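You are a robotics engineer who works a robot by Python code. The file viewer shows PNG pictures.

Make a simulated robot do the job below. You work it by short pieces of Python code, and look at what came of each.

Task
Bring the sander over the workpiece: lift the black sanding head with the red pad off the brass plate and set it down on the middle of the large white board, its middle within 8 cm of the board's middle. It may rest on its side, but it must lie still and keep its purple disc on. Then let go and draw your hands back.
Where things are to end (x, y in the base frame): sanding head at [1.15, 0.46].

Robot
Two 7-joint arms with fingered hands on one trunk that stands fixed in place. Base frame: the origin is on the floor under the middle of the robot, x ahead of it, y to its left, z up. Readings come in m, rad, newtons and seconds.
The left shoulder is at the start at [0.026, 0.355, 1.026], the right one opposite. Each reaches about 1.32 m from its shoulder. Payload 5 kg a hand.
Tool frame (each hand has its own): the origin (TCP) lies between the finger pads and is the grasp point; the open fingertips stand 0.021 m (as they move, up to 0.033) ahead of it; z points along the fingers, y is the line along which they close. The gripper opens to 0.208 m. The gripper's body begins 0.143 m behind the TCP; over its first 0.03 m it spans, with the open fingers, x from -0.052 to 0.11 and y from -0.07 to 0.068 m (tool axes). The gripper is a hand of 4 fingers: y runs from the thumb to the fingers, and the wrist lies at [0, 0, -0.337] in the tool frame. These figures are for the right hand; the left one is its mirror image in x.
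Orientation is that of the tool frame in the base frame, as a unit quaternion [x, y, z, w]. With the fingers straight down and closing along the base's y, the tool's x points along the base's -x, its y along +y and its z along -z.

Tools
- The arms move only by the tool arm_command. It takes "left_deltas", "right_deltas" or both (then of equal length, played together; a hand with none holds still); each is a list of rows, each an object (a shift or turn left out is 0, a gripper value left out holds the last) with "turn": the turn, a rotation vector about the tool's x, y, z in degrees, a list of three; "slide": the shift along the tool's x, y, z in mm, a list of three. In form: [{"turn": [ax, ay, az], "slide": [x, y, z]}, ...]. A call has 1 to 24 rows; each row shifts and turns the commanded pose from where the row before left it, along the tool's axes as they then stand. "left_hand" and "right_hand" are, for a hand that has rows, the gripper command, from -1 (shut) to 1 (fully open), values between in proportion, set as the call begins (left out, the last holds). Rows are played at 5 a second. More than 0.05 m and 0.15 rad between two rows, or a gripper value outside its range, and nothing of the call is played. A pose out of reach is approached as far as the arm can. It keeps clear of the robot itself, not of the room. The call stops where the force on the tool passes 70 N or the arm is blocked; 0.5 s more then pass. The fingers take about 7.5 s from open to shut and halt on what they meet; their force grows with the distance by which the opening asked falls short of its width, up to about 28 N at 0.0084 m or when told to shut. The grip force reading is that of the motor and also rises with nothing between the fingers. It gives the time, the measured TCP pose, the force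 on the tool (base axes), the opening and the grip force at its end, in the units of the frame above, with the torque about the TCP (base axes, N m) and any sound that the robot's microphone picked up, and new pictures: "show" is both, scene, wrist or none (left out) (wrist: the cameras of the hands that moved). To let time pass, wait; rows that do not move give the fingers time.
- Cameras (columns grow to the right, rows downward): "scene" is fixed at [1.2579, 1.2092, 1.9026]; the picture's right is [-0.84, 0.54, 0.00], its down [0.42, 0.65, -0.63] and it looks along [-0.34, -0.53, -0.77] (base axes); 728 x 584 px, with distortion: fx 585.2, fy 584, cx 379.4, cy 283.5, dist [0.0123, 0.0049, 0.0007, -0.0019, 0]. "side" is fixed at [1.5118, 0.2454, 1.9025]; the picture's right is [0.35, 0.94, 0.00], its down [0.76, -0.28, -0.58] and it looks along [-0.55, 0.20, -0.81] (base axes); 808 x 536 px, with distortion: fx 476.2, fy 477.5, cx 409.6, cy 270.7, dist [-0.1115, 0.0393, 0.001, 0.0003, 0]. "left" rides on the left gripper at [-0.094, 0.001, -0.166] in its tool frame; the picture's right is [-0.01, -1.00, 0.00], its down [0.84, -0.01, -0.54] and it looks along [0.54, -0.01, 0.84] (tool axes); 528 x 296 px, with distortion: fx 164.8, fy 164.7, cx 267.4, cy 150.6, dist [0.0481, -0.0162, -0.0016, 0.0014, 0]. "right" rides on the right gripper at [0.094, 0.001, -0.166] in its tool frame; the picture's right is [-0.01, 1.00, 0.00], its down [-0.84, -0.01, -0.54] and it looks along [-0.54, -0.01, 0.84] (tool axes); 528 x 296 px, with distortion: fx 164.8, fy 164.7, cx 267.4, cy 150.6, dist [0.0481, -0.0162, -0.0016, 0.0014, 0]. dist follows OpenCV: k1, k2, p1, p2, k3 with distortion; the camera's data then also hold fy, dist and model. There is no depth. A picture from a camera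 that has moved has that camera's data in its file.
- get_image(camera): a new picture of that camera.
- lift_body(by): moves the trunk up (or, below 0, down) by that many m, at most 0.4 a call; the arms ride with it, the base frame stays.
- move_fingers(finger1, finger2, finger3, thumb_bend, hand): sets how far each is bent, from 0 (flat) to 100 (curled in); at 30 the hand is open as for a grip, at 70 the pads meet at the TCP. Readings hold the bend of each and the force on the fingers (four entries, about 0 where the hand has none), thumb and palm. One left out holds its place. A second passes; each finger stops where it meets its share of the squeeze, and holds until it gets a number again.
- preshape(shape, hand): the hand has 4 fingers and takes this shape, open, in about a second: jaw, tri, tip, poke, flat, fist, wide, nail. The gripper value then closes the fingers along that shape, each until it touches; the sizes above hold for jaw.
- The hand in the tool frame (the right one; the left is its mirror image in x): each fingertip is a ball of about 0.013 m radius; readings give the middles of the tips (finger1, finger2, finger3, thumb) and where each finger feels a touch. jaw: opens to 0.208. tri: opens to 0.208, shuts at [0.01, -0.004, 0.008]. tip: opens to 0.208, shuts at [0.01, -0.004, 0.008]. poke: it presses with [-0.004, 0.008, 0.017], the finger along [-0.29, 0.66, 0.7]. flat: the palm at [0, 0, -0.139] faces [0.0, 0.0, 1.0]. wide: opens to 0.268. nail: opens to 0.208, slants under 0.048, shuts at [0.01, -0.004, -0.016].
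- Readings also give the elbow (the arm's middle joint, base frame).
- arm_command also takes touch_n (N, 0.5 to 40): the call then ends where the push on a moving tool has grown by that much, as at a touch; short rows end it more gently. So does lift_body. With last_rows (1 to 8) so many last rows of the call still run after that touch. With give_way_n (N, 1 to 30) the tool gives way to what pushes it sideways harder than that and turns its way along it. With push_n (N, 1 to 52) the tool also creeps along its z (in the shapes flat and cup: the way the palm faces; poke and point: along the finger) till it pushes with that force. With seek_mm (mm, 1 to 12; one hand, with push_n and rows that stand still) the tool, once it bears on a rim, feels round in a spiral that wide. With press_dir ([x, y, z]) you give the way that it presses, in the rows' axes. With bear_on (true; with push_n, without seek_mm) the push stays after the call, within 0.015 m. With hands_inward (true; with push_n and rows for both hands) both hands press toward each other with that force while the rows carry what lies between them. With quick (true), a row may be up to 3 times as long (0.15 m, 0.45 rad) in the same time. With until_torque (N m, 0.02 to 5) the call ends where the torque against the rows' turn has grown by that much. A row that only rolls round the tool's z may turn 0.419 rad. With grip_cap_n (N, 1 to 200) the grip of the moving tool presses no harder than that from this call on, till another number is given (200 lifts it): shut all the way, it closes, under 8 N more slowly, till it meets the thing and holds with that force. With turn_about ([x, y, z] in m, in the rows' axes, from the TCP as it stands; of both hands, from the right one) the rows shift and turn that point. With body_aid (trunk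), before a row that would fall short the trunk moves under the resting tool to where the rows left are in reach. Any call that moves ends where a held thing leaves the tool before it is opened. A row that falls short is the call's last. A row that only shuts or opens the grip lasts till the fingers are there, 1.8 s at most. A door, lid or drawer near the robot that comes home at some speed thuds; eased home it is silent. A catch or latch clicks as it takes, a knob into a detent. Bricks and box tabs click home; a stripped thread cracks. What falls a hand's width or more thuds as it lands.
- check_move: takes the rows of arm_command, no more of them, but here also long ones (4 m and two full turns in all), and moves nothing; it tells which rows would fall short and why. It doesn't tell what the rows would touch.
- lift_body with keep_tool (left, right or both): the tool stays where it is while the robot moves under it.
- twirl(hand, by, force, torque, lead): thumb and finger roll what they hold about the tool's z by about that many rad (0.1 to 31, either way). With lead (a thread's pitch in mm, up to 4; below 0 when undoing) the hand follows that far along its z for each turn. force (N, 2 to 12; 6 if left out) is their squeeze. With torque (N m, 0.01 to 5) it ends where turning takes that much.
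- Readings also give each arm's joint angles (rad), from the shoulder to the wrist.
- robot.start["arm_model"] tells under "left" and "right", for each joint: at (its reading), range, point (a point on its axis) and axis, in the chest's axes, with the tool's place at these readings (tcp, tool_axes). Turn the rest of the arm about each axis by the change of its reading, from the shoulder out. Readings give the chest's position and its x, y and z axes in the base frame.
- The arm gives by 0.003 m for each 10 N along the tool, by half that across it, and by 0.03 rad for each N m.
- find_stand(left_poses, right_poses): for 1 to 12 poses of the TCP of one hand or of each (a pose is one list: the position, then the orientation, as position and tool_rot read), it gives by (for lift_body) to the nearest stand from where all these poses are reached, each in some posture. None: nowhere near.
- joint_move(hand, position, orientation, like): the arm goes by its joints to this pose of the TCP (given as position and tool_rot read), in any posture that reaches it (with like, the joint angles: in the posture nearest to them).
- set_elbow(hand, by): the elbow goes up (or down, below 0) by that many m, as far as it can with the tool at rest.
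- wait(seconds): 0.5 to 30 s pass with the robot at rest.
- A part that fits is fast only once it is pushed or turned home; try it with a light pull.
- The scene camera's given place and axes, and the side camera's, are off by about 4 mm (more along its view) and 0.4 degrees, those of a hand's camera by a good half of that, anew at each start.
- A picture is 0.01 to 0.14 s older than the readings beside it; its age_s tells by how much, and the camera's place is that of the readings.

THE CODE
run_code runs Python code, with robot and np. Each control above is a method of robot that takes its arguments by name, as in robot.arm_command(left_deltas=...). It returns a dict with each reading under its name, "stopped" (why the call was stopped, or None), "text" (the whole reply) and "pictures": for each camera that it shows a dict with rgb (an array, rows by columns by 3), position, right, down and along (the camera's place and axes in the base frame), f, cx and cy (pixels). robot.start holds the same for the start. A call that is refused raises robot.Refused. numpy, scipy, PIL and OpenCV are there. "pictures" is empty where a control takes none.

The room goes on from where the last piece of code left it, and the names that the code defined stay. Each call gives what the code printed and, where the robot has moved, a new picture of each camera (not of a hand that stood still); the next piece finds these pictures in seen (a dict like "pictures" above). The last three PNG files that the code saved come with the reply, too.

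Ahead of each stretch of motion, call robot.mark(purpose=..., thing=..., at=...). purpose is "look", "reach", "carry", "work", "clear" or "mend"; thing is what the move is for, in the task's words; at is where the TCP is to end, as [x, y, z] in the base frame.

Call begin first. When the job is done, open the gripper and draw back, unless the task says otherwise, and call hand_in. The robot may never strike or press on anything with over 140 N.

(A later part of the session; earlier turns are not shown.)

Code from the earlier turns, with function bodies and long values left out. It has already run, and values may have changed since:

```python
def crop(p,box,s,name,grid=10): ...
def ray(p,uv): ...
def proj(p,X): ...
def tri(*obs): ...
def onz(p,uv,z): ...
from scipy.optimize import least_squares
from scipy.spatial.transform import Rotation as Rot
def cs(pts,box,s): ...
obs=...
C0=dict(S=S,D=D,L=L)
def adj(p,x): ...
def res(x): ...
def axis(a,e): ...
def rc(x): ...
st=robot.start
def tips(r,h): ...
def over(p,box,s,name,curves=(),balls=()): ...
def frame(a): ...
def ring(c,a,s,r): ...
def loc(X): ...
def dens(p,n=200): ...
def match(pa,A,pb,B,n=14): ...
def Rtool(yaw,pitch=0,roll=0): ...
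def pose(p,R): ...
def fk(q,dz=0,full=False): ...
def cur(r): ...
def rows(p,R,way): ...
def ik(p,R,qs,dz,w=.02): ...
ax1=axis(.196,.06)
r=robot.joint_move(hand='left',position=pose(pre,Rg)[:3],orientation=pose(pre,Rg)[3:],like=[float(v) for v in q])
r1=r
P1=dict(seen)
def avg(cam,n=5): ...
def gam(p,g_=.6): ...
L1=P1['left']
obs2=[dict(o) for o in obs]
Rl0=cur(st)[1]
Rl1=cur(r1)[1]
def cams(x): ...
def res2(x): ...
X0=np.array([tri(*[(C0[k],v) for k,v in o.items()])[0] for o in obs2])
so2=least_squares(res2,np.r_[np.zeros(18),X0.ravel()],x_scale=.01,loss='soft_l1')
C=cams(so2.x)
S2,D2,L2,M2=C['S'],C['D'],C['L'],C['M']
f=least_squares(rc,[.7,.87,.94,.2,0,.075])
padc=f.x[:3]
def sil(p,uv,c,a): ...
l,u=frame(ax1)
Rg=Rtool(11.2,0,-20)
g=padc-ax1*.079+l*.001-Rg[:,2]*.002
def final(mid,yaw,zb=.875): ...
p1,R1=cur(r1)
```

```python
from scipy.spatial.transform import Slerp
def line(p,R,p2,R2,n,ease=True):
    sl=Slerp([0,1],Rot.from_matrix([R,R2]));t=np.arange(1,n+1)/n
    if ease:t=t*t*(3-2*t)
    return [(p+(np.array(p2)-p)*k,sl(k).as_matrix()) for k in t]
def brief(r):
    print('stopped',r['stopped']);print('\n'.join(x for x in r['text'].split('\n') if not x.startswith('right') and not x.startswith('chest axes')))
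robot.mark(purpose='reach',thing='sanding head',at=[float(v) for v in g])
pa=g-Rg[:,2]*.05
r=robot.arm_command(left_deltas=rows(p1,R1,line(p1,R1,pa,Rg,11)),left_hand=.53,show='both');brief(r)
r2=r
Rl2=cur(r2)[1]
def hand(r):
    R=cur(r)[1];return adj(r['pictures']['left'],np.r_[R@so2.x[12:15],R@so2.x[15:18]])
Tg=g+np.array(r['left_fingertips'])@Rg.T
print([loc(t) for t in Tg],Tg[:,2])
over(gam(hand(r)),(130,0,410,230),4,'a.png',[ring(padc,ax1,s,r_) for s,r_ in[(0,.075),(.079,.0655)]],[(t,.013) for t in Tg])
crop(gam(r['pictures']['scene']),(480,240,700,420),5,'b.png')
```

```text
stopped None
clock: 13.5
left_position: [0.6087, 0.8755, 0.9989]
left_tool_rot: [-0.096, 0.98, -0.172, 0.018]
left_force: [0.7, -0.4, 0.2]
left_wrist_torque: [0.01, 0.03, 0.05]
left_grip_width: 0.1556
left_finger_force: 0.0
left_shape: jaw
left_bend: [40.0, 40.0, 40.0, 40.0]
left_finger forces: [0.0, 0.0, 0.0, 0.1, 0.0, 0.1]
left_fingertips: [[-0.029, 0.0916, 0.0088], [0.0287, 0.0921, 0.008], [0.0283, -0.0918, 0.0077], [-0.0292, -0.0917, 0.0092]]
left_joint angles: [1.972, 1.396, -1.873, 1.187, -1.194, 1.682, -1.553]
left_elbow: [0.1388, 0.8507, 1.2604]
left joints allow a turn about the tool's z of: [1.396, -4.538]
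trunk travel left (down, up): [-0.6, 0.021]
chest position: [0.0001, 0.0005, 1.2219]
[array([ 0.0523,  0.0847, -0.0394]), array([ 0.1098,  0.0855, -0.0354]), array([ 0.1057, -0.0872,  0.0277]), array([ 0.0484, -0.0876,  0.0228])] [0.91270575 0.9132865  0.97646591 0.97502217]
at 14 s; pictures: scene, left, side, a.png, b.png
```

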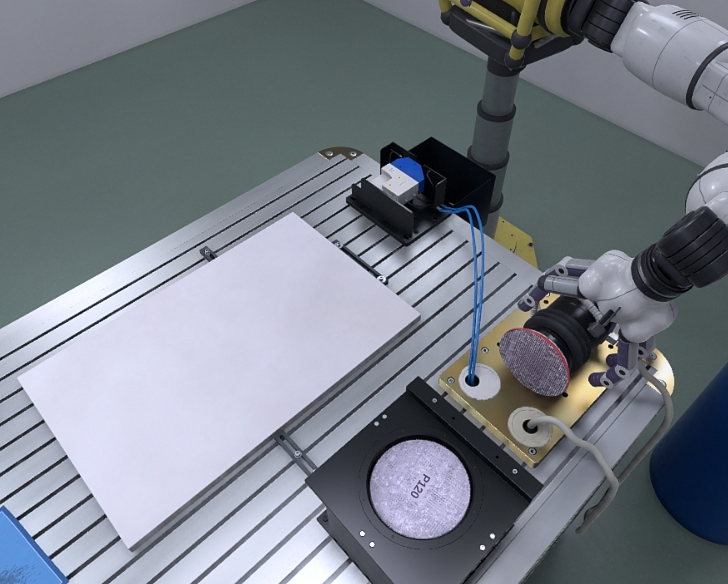

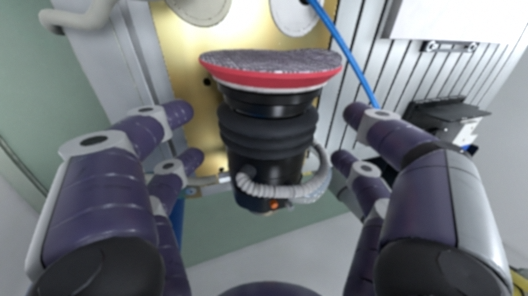

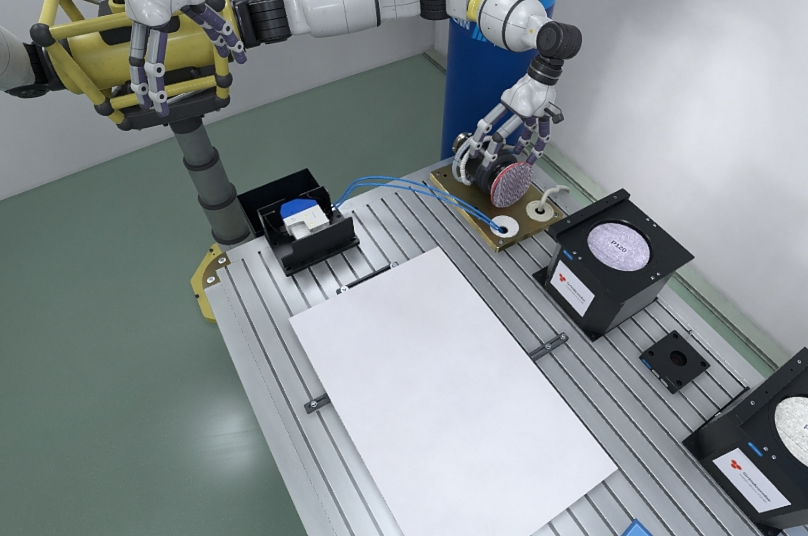

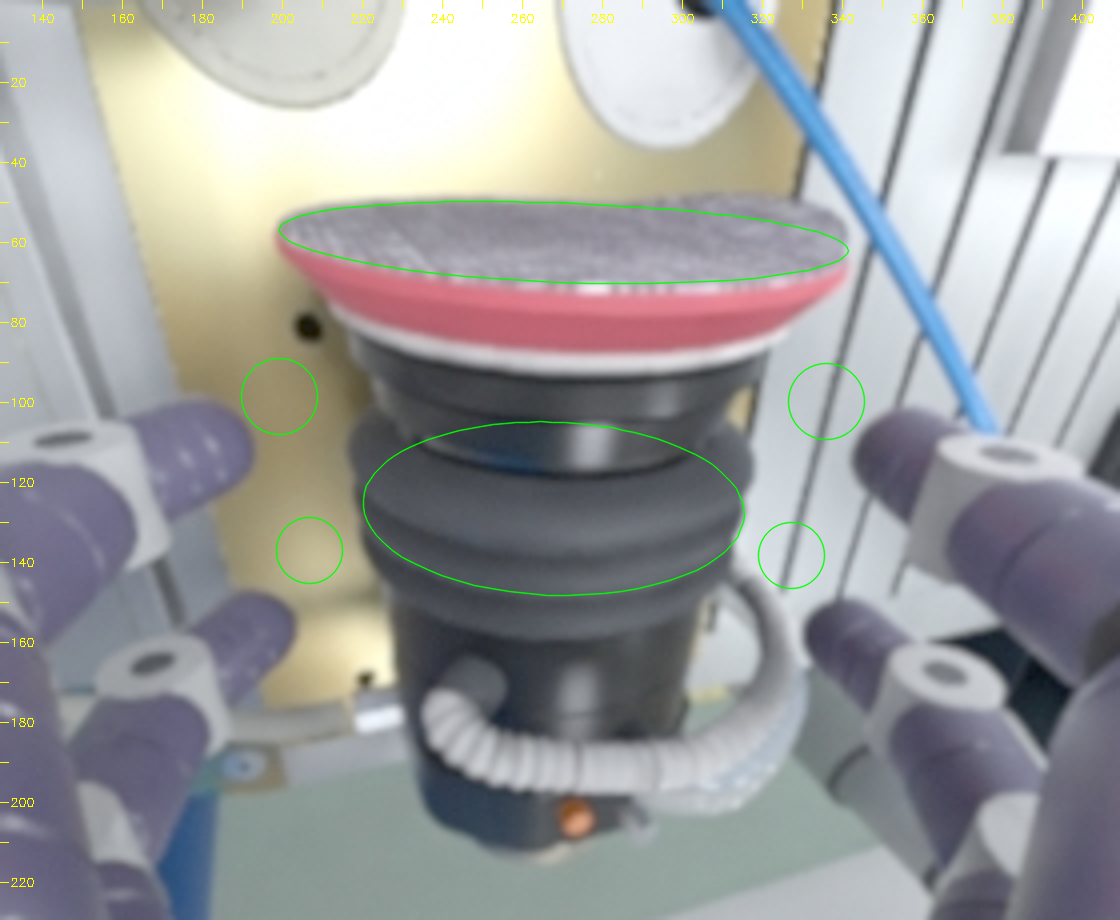

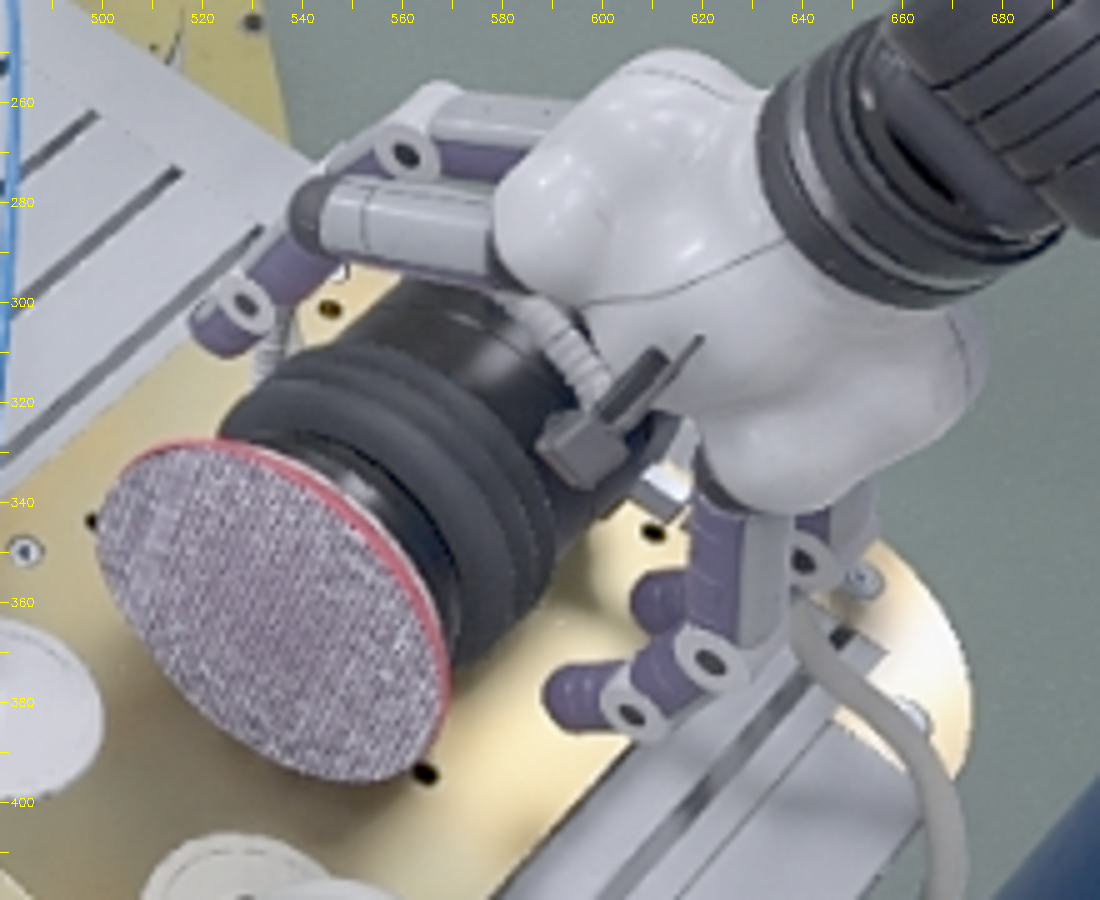

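```python
g=padc-ax1*.080+l*.0005+Rg[:,2]*.012
robot.mark(purpose='reach',thing='sanding head',at=[float(v) for v in g])
p,R=cur(r2)
r=robot.arm_command(left_deltas=rows(p,R,line(p,R,g,Rg,8,False)),touch_n=4);brief(r);print(g)
if r['stopped'] is None and np.linalg.norm(cur(r)[0]-g)<.004 and max(r['left_finger forces'])<1:
    r=robot.arm_command(left_deltas=[{}]*5,left_hand=-1,show='both');brief(r)
    print([loc(t) for t in tips(r,'left')])
    over(gam(hand(r)),(90,0,450,290),3,'a.png',[ring(padc,ax1,s,r_) for s,r_ in[(0,.075),(.079,.0655)]])
    crop(gam(r['pictures']['scene']),(480,240,700,420),5,'b.png')
    crop(gam(r['pictures']['side']),(430,90,580,225),7,'c.png')
r3=r
```

```text
stopped None
clock: 16.6
left_position: [0.618, 0.8569, 0.9402]
left_tool_rot: [-0.096, 0.98, -0.175, 0.016]
left_force: [1.0, 0.0, -0.6]
left_wrist_torque: [0.02, -0.01, 0.02]
left_grip_width: 0.1557
left_finger_force: 0.1
left_shape: jaw
left_bend: [40.0, 40.0, 40.0, 40.0]
left_finger forces: [0.1, 0.2, 0.1, 0.0, 0.1, 0.1]
left_fingertips: [[-0.029, 0.0916, 0.0088], [0.0287, 0.0921, 0.008], [0.0283, -0.0918, 0.0077], [-0.0292, -0.0917, 0.0092]]
left_joint angles: [1.88, 1.4, -1.881, 1.23, -1.166, 1.58, -1.548]
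left_elbow: [0.1421, 0.8505, 1.2521]
left joints allow a turn about the tool's z of: [1.396, -4.538]
trunk travel left (down, up): [-0.6, 0.021]
chest position: [0.0002, 0.0004, 1.2219]
[0.61445341 0.85499404 0.93908843]
at 17 s; pictures: scene, left, side
```

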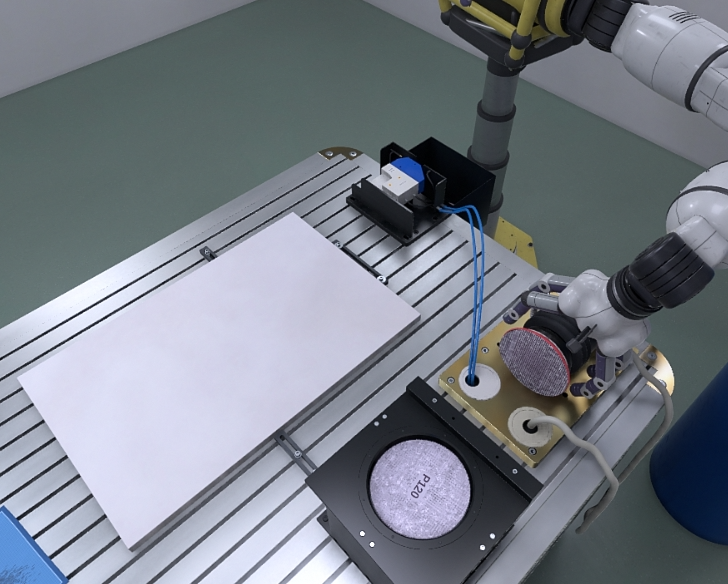

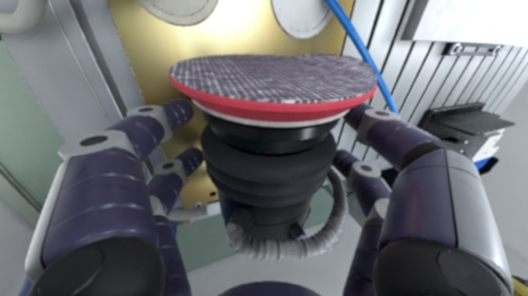

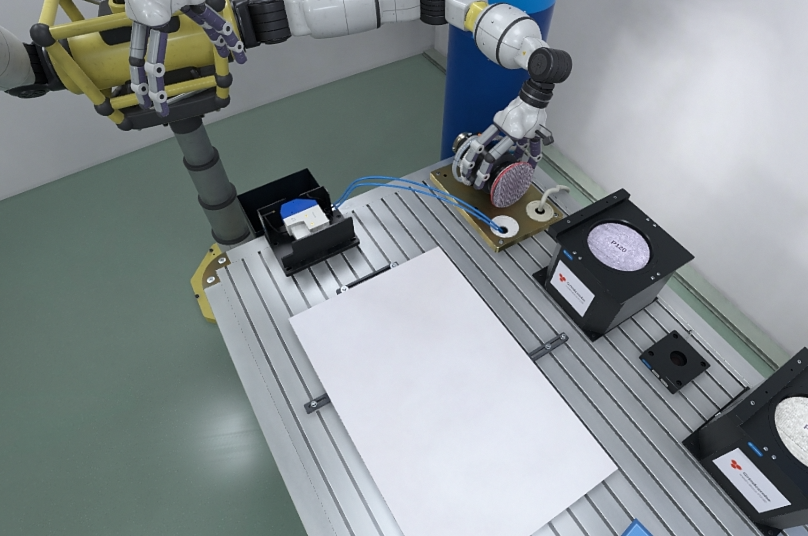

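```python
robot.mark(purpose='reach',thing='sanding head',at=[float(v) for v in g])
r=robot.arm_command(left_deltas=[dict(slide=[4,0,1])]+[dict(slide=[0,0,0])]*9,left_hand=-1,show='both');brief(r)
print([loc(t) for t in tips(r,'left')])
over(gam(hand(r)),(90,0,450,290),3,'a.png',[ring(padc,ax1,s,r_) for s,r_ in[(0,.075),(.079,.0655)]])
crop(gam(r['pictures']['scene']),(480,240,700,420),5,'b.png')
crop(gam(r['pictures']['side']),(430,90,580,225),7,'c.png')
r3=r
```

```text
stopped None
clock: 19.2
left_position: [0.6111, 0.8558, 0.9383]
left_tool_rot: [-0.096, 0.98, -0.175, 0.016]
left_force: [0.2, 0.2, 0.2]
left_mean force: [-0.38, 0.32, -0.15]
left_wrist_torque: [-0.01, -0.02, -0.05]
left_grip_width: 0.1168
left_finger_force: 28.2
left_shape: jaw
left_bend: [48.0, 49.0, 49.0, 47.0]
left_finger forces: [26.4, 25.2, 25.6, 0.1, 23.0, 0.0]
left_fingertips: [[-0.0289, 0.0701, 0.0091], [0.03, 0.0684, 0.0075], [0.0283, -0.0671, 0.0084], [-0.0291, -0.0743, 0.0075]]
left_touch: [[-0.0285, 0.0626, 0.0068], [0.0295, 0.0592, 0.0068], [0.0287, -0.0603, 0.0064], [-0.0256, -0.066, 0.008]]
left_joint angles: [1.88, 1.414, -1.88, 1.25, -1.171, 1.578, -1.543]
left_elbow: [0.1346, 0.855, 1.248]
left joints allow a turn about the tool's z of: [1.396, -4.538]
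trunk travel left (down, up): [-0.6, 0.021]
chest position: [0.0003, 0.0006, 1.2219]
[array([ 0.057 ,  0.0604, -0.0464]), array([ 0.1156,  0.0595, -0.0406]), array([ 0.1112, -0.068 ,  0.0052]), array([ 0.0537, -0.0745,  0.005 ])]
Traceback (most recent call last):
  File "code18", line 6, in <module>
    crop(gam(r['pictures']['side']),(430,90,580,225),7,'c.png')
             ~~~~~~~~~~~~~^^^^^^^^
KeyError: 'side'
at 19 s; pictures: scene, left, side, a.png, b.png
```

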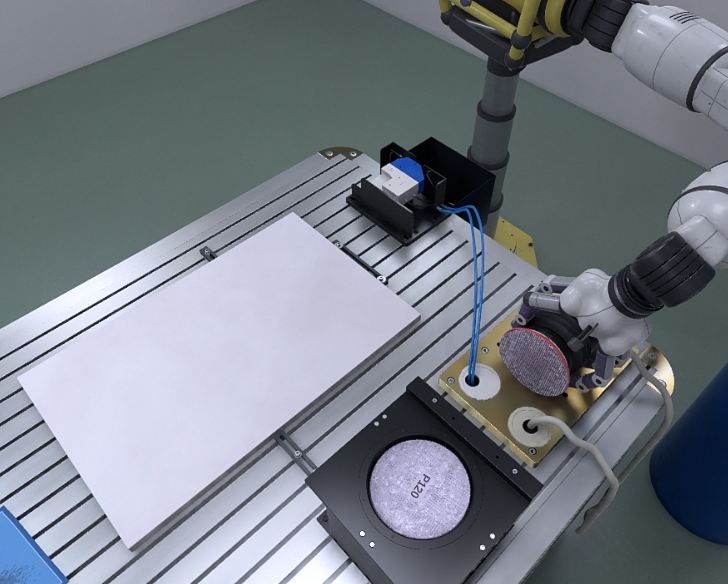

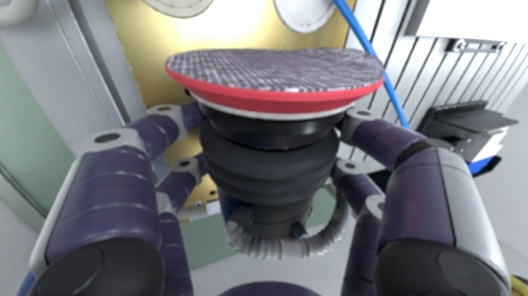

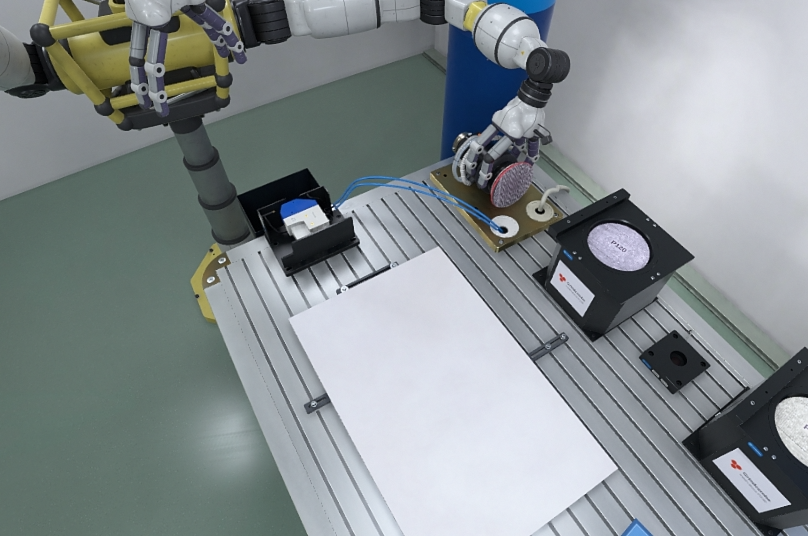

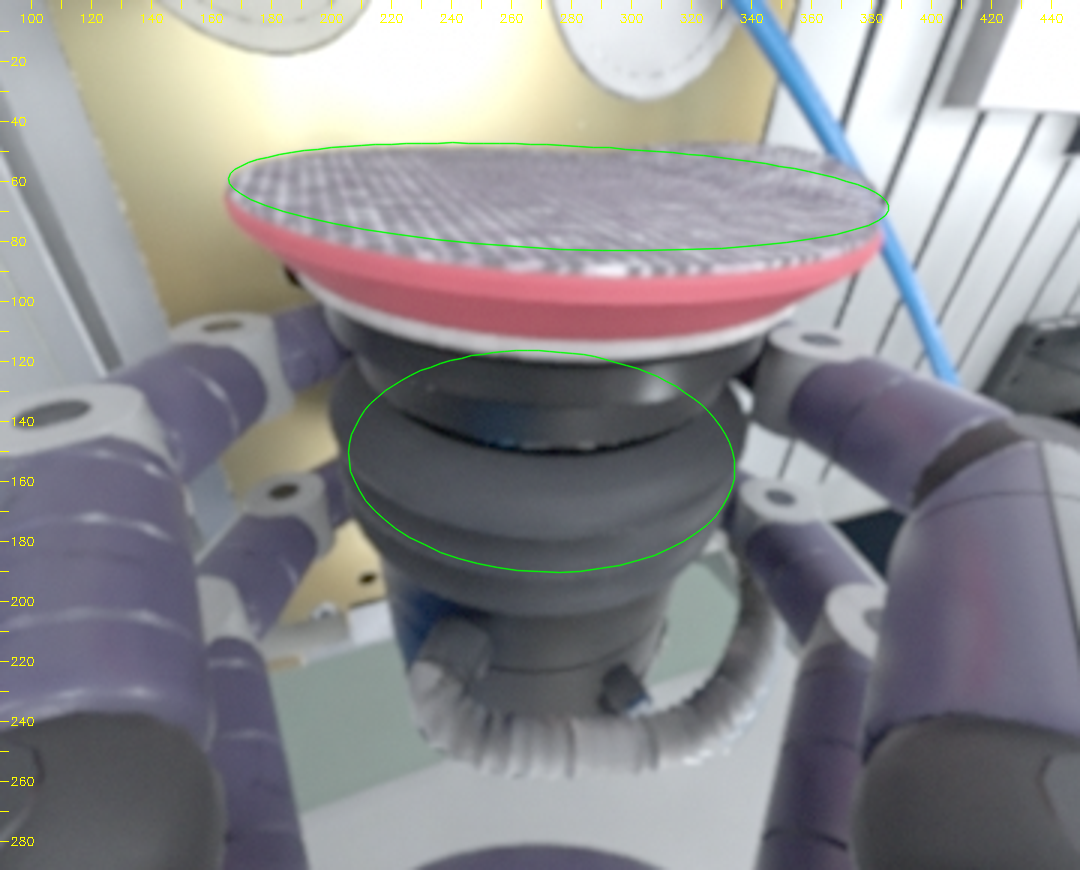

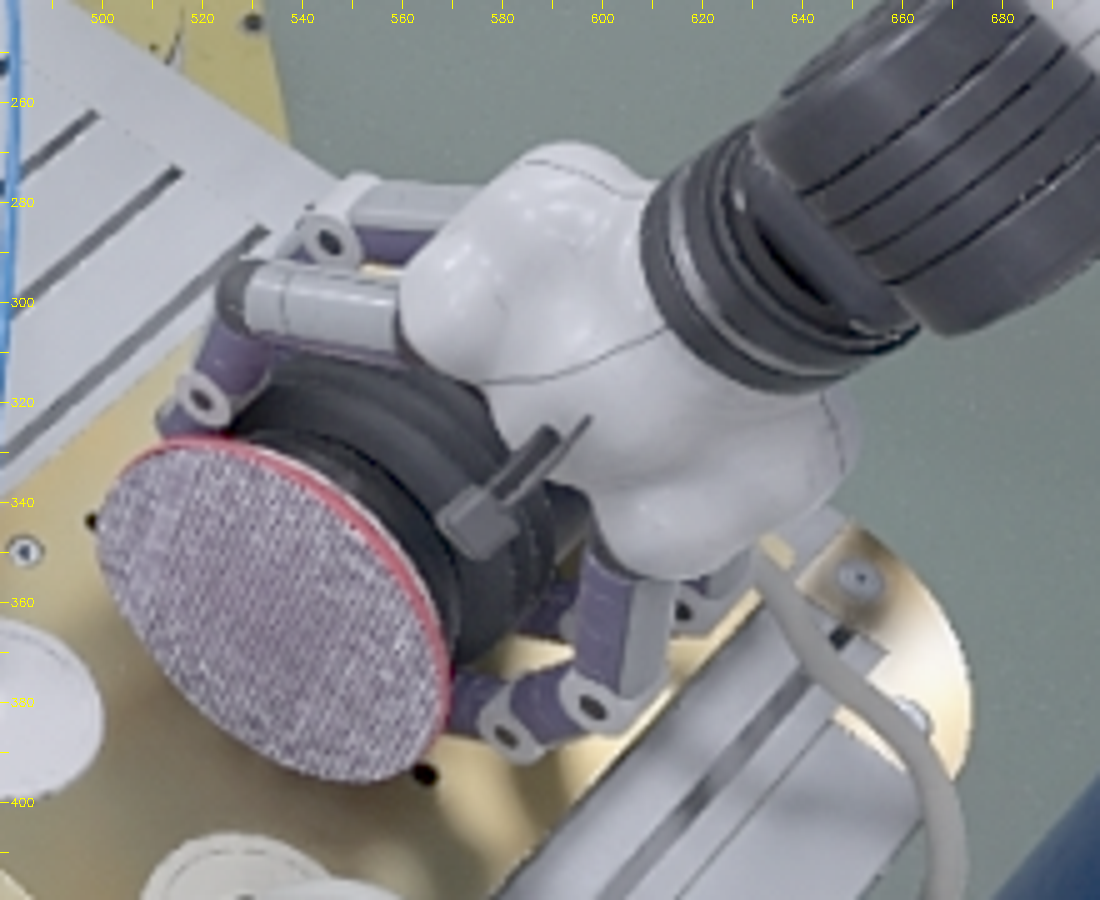

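```python
r3=r;pg,Rg3=cur(r3)
up=pg+[0,0,.115]
robot.mark(purpose='carry',thing='sanding head',at=[float(v) for v in up])
r=robot.arm_command(left_deltas=rows(pg,Rg3,line(pg,Rg3,up,Rg3,12)),show='both');brief(r);r4=r
crop(gam(r['pictures']['left']),(90,0,450,290),3,'a.png')
crop(gam(r['pictures']['scene']),(460,200,728,560),3,'b.png')
```

```text
stopped None
clock: 22.4
left_position: [0.6123, 0.8571, 1.053]
left_tool_rot: [-0.095, 0.979, -0.177, 0.021]
left_force: [0.5, 0.7, -26.8]
left_wrist_torque: [0.04, -1.05, -0.06]
left_grip_width: 0.1156
left_finger_force: 28.0
left_shape: jaw
left_bend: [47.0, 48.0, 49.0, 48.0]
left_finger forces: [29.5, 27.9, 28.8, 0.0, 21.4, 0.1]
left_fingertips: [[-0.029, 0.0736, 0.0088], [0.0286, 0.0708, 0.0094], [0.0288, -0.0668, 0.0085], [-0.03, -0.0717, 0.0074]]
left_touch: [[-0.0289, 0.0631, 0.0071], [0.0298, 0.0624, 0.0083], [0.0269, -0.0591, 0.0075], [-0.0244, -0.0642, 0.0062]]
left_joint angles: [2.047, 1.381, -1.85, 1.204, -1.194, 1.756, -1.492]
left_elbow: [0.1409, 0.8476, 1.2741]
left joints allow a turn about the tool's z of: [1.396, -4.538]
trunk travel left (down, up): [-0.6, 0.021]
chest position: [0.001, 0.0014, 1.2217]
at 22 s; pictures: scene, left, side, a.png, b.png
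```

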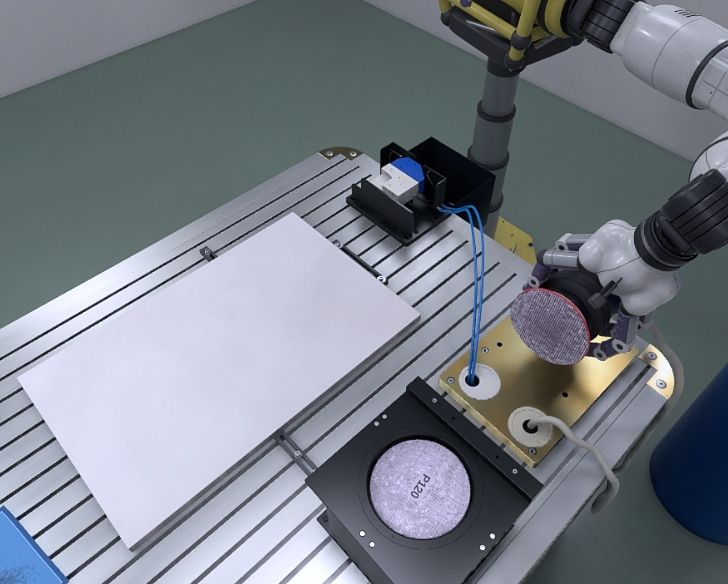

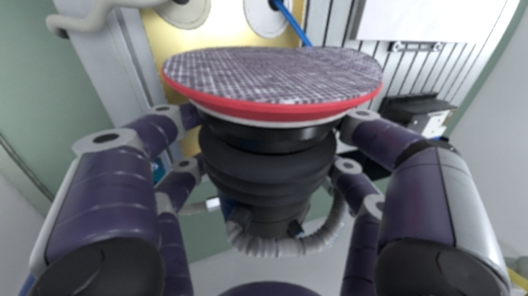

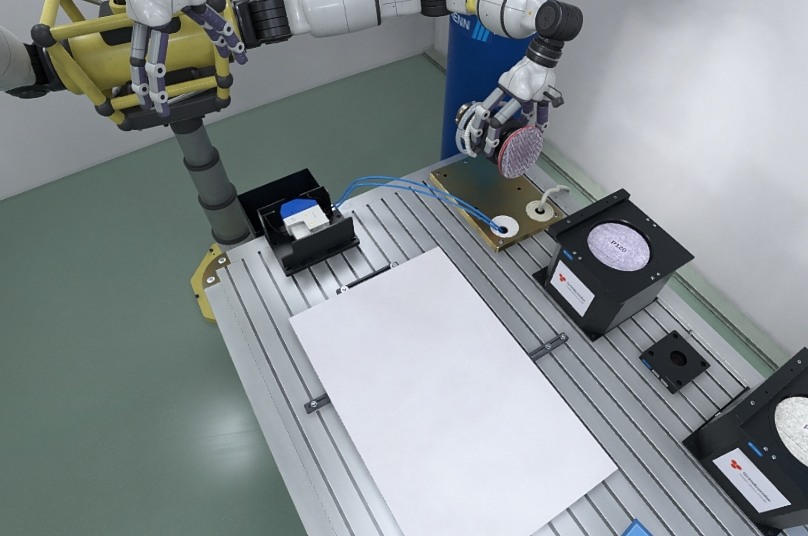

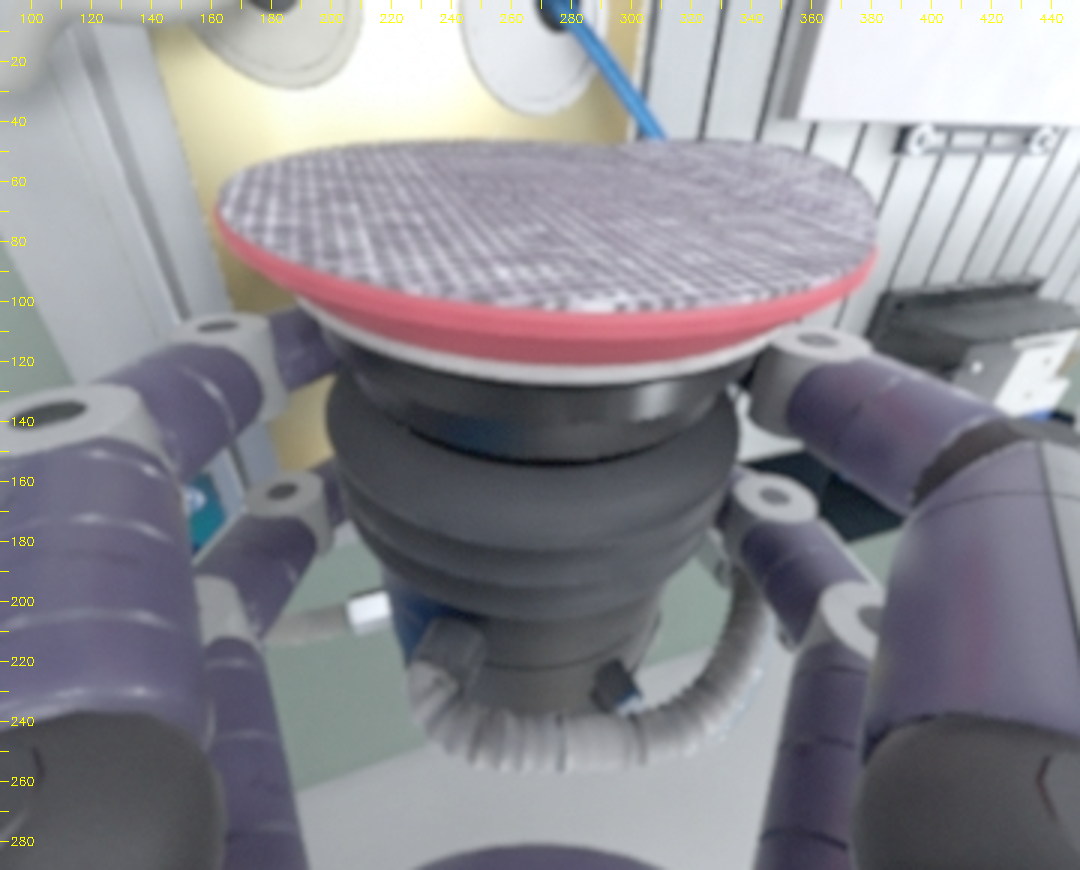

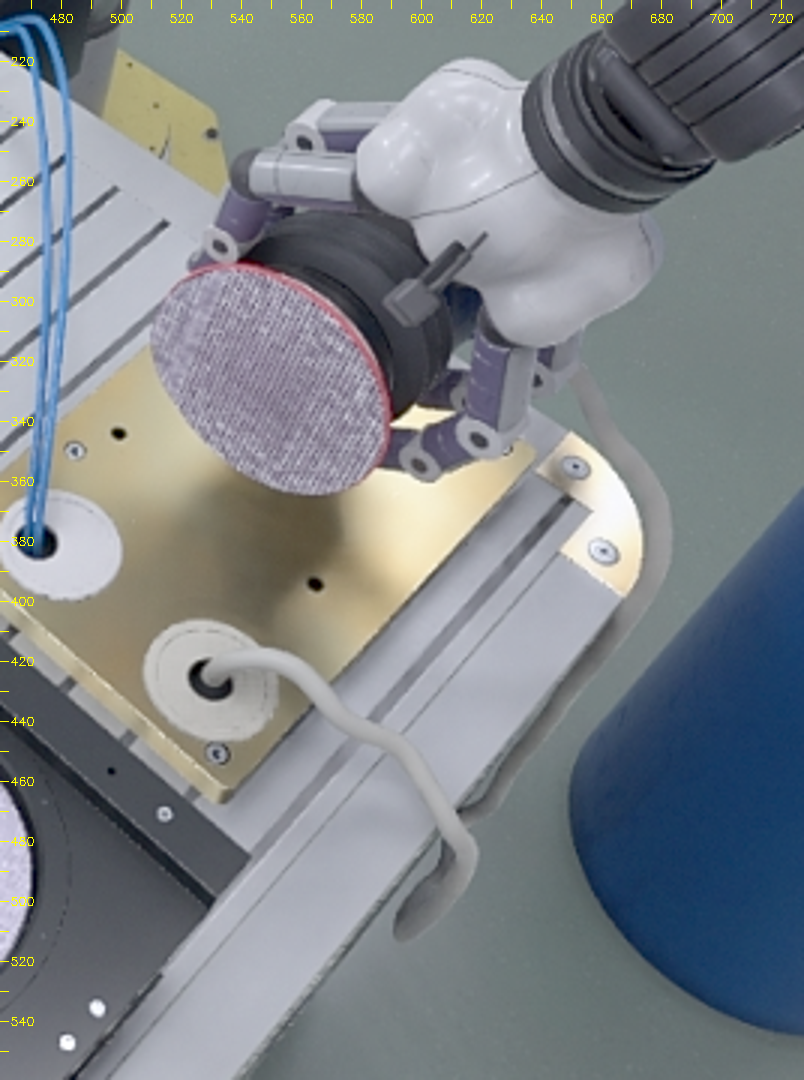

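```python
H3=hand(r3)
ut=-Rg3[:,2]-ax1*(-Rg3[:,2]@ax1);ut/=np.linalg.norm(ut)
F=np.array([padc-ax1*s+ut*h for s,h in[(.003,.075),(.022,.066),(.05,.054),(.097,.064),(.14,.085),(0,-.075)]])
dv=np.array([12,8,3,2,-2,-1.5]);v0=proj(H3,F)[:,1];print(v0)
def mv(x,X): return (X-pg)@Rot.from_rotvec(Rg3[:,1]*x[0]).as_matrix().T+pg+ax1*x[1]+ut*x[2]
ft=least_squares(lambda x:proj(H3,mv(x,F))[:,1]-v0-dv,[0,0,0]);print(np.degrees(ft.x[0]),ft.x[1:],ft.fun.round(1))
body=np.vstack([ring(padc,ax1,s,r_) for s,r_ in[(0,.076),(.06,.066),(.1,.066),(.17,.066),(.205,.066),(.245,.042)]]+[[padc-ax1*.14-l*.105+u*h for h in(-.045,0,.04)]])
bodyT=(mv(ft.x,body)-pg)@Rg3;midT=(mv(ft.x,padc-ax1*.122)-pg)@Rg3
blue=dens([[0.5058,0.4449,0.93],[0.5276,0.5121,0.964],[0.5706,0.5776,0.974],[0.6169,0.6369,0.967],[0.6588,0.6879,0.951],[0.7016,0.7343,0.932],[0.7694,0.8093,0.88]],40)
box=np.vstack([np.linspace([.929,.824,1.05],[1.17,.874,1.05],20),np.linspace([.929,.824,1.05],[.886,1.076,1.05],20)])
p4,R4=cur(r4)
Rf=Rtool(107,-2,-20.3);pf=np.r_[np.array([1.112,.457])-(Rf@midT)[:2],pg[2]-.005];print('pf',pf)
ph=pf+[0,0,.03]
ctrl=np.array([p4,p4+[.07,-.14,.07],[1.0,.49,1.10],ph])
sl=Slerp([0,1],Rot.from_matrix([R4,Rf]))
def path(t):
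    w=np.array([(1-t)**3,3*t*(1-t)**2,3*t*t*(1-t),t**3]);return w@ctrl,sl(min(1,t*t*(3-2*t))).as_matrix()
for t in np.linspace(0,1,13):
    a,b=path(t);W=a+bodyT@b.T
    print(round(t,2),a.round(3),'blue',np.linalg.norm(W[:,None]-blue,axis=2).min().round(3),'box',np.linalg.norm(W[:,None]-box,axis=2).min().round(3),'low',W[:,2].min().round(3))
print(robot.check_move(left_deltas=rows(p4,R4,[path(t) for t in np.linspace(0,1,21)[1:]]+[(pf,Rf)]))['text'])
```

```text
[ 89.96313522 121.08606892 149.79697154 203.23714959 255.1696024
  47.62435487]
-2.2918634662525363 [-0.00084061 -0.00103604] [-0.2 -0.3  1.2 -0.8  0.1 -0. ]
pf [1.10203303 0.49544332 0.9333    ]
0.0 [0.612 0.857 1.053] blue 0.112 box 0.219 low 0.985
0.08 [0.635 0.82  1.069] blue 0.088 box 0.201 low 1.001
0.17 [0.666 0.781 1.08 ] blue 0.082 box 0.175 low 1.013
0.25 [0.704 0.741 1.088] blue 0.066 box 0.15 low 1.021
0.33 [0.748 0.7   1.091] blue 0.065 box 0.132 low 1.025
0.42 [0.795 0.66  1.091] blue 0.104 box 0.124 low 1.025
0.5 [0.845 0.622 1.086] blue 0.17 box 0.13 low 1.02
0.58 [0.896 0.587 1.076] blue 0.202 box 0.15 low 1.012
0.67 [0.945 0.556 1.063] blue 0.232 box 0.18 low 0.999
0.75 [0.992 0.53  1.045] blue 0.266 box 0.214 low 0.981
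0.83 [1.035 0.511 1.022] blue 0.3 box 0.247 low 0.959
0.92 [1.072 0.499 0.995] blue 0.33 box 0.263 low 0.932
1.0 [1.102 0.495 0.963] blue 0.35 box 0.274 low 0.9
every row is in reach
left fingertips at the last pose, as now bent (base frame): [[1.03, 0.504, 0.893], [1.05, 0.449, 0.894], [1.173, 0.487, 0.94], [1.161, 0.545, 0.942]]
at 22 s; pictures: scene, side
```

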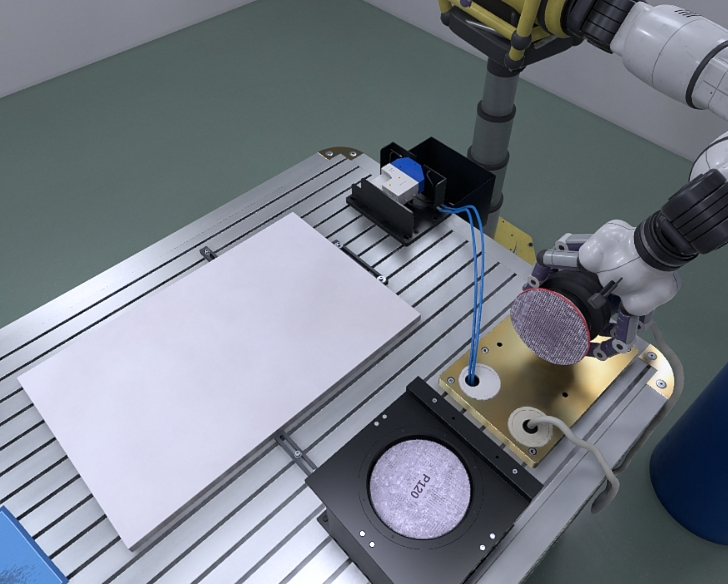

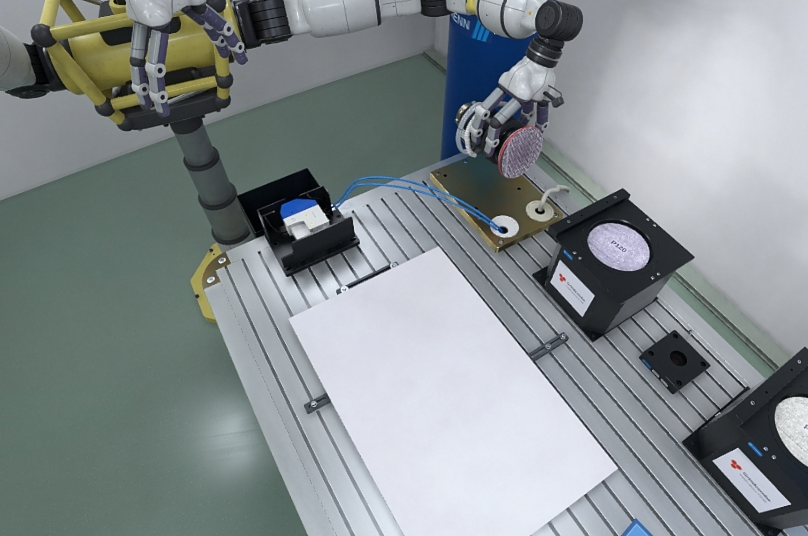

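```python
robot.mark(purpose='carry',thing='sanding head',at=[float(v) for v in pf])
k=np.arange(1,25)/24;k=k*k*(3-2*k)
r=robot.arm_command(left_deltas=rows(p4,R4,[path(.62*t) for t in k]),show='both');brief(r);r5=r;print(path(.62)[0])
crop(gam(r['pictures']['scene'],.8),(280,160,728,560),2,'b.png',20)
```

```text
stopped None
clock: 27.8
left_position: [0.9199, 0.5728, 1.0665]
left_tool_rot: [-0.604, 0.78, -0.129, 0.098]
left_force: [-0.1, 1.5, -24.1]
left_wrist_torque: [0.92, -0.25, -0.3]
left_grip_width: 0.1155
left_finger_force: 27.5
left_shape: jaw
left_bend: [47.0, 48.0, 49.0, 48.0]
left_finger forces: [29.0, 27.9, 30.4, 0.0, 21.8, 0.0]
left_fingertips: [[-0.029, 0.0736, 0.0088], [0.0286, 0.0708, 0.0094], [0.0288, -0.0668, 0.0085], [-0.03, -0.0717, 0.0074]]
left_touch: [[-0.0293, 0.0643, 0.007], [0.0298, 0.0608, 0.0077], [0.027, -0.0586, 0.0076], [-0.0252, -0.0639, 0.0064]]
left_joint angles: [1.969, 0.855, -1.92, 1.22, -1.337, 1.292, 0.075]
left_elbow: [0.3573, 0.7172, 1.3577]
left joints allow a turn about the tool's z of: [2.967, -2.967]
trunk travel left (down, up): [-0.6, 0.021]
chest position: [0.0007, 0.0018, 1.2276]
[0.91771432 0.57243623 1.07101901]
at 28 s; pictures: scene, left, side, b.png
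```

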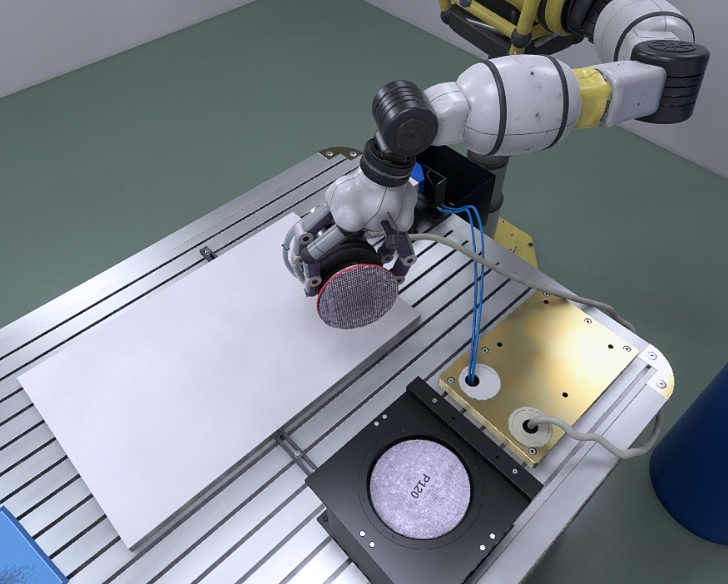

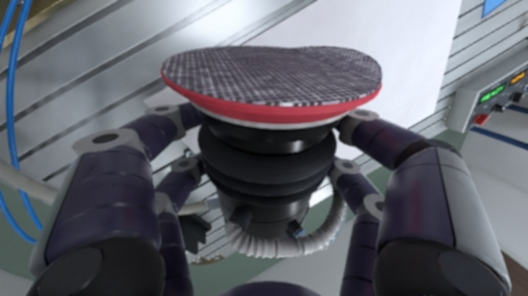

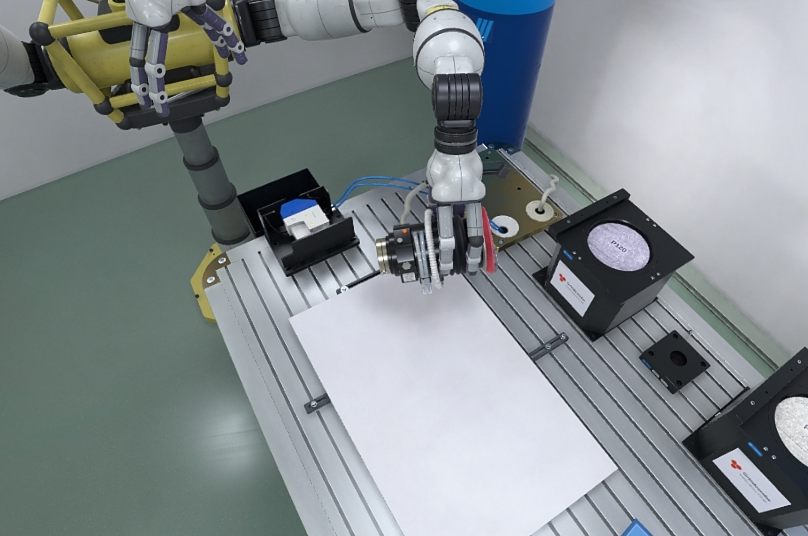

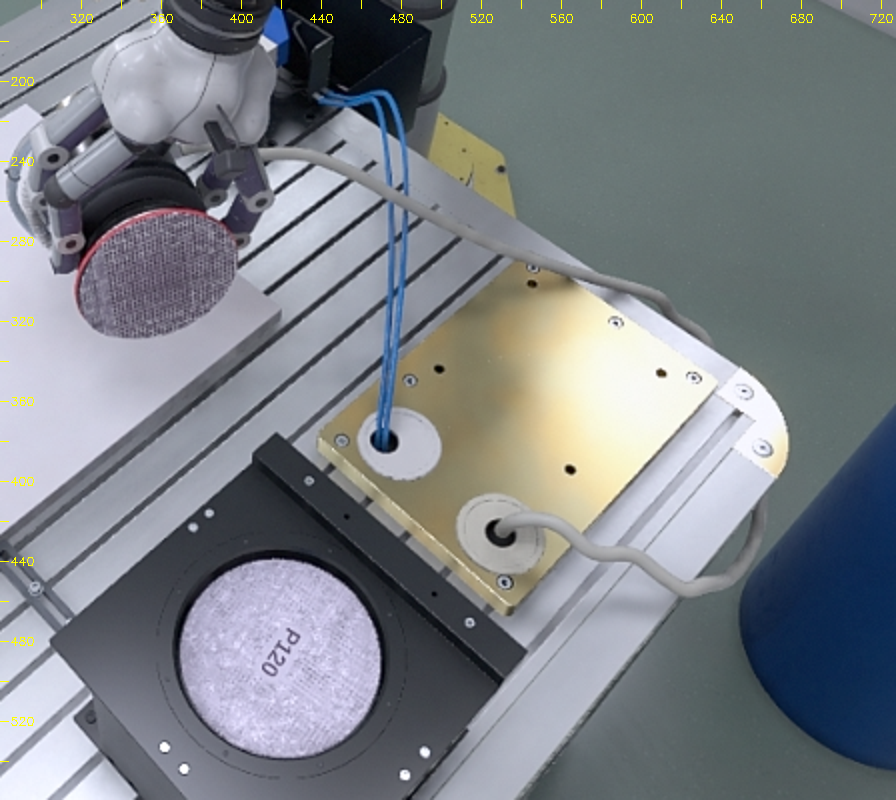

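```python
P5=dict(seen);Rr=robot.get_image(camera='right')['pictures']['right']
crop(gam(P5['scene'],.7),(540,260,720,490),5,'a.png')
crop(gam(Rr,.7),(270,80,440,250),6,'b.png')
crop(gam(P5['side'],.7),(370,120,600,300),5,'c.png')
for q_ in[(604,307),(630,455),(620,455),(600,437),(655,440),(659,412),(632,328)]:print(q_,onz(S2,q_,.86))
```

```text
(604, 307) [0.3993 0.8202 0.86  ]
(630, 455) [0.6206 1.0899 0.86  ]
(620, 455) [0.6362 1.0798 0.86  ]
(600, 437) [0.6405 1.0343 0.86  ]
(655, 440) [0.5578 1.0955 0.86  ]
(659, 412) [0.5045 1.0607 0.86  ]
(632, 328) [0.3917 0.8941 0.86  ]
at 28 s; pictures: a.png, b.png, c.png
```

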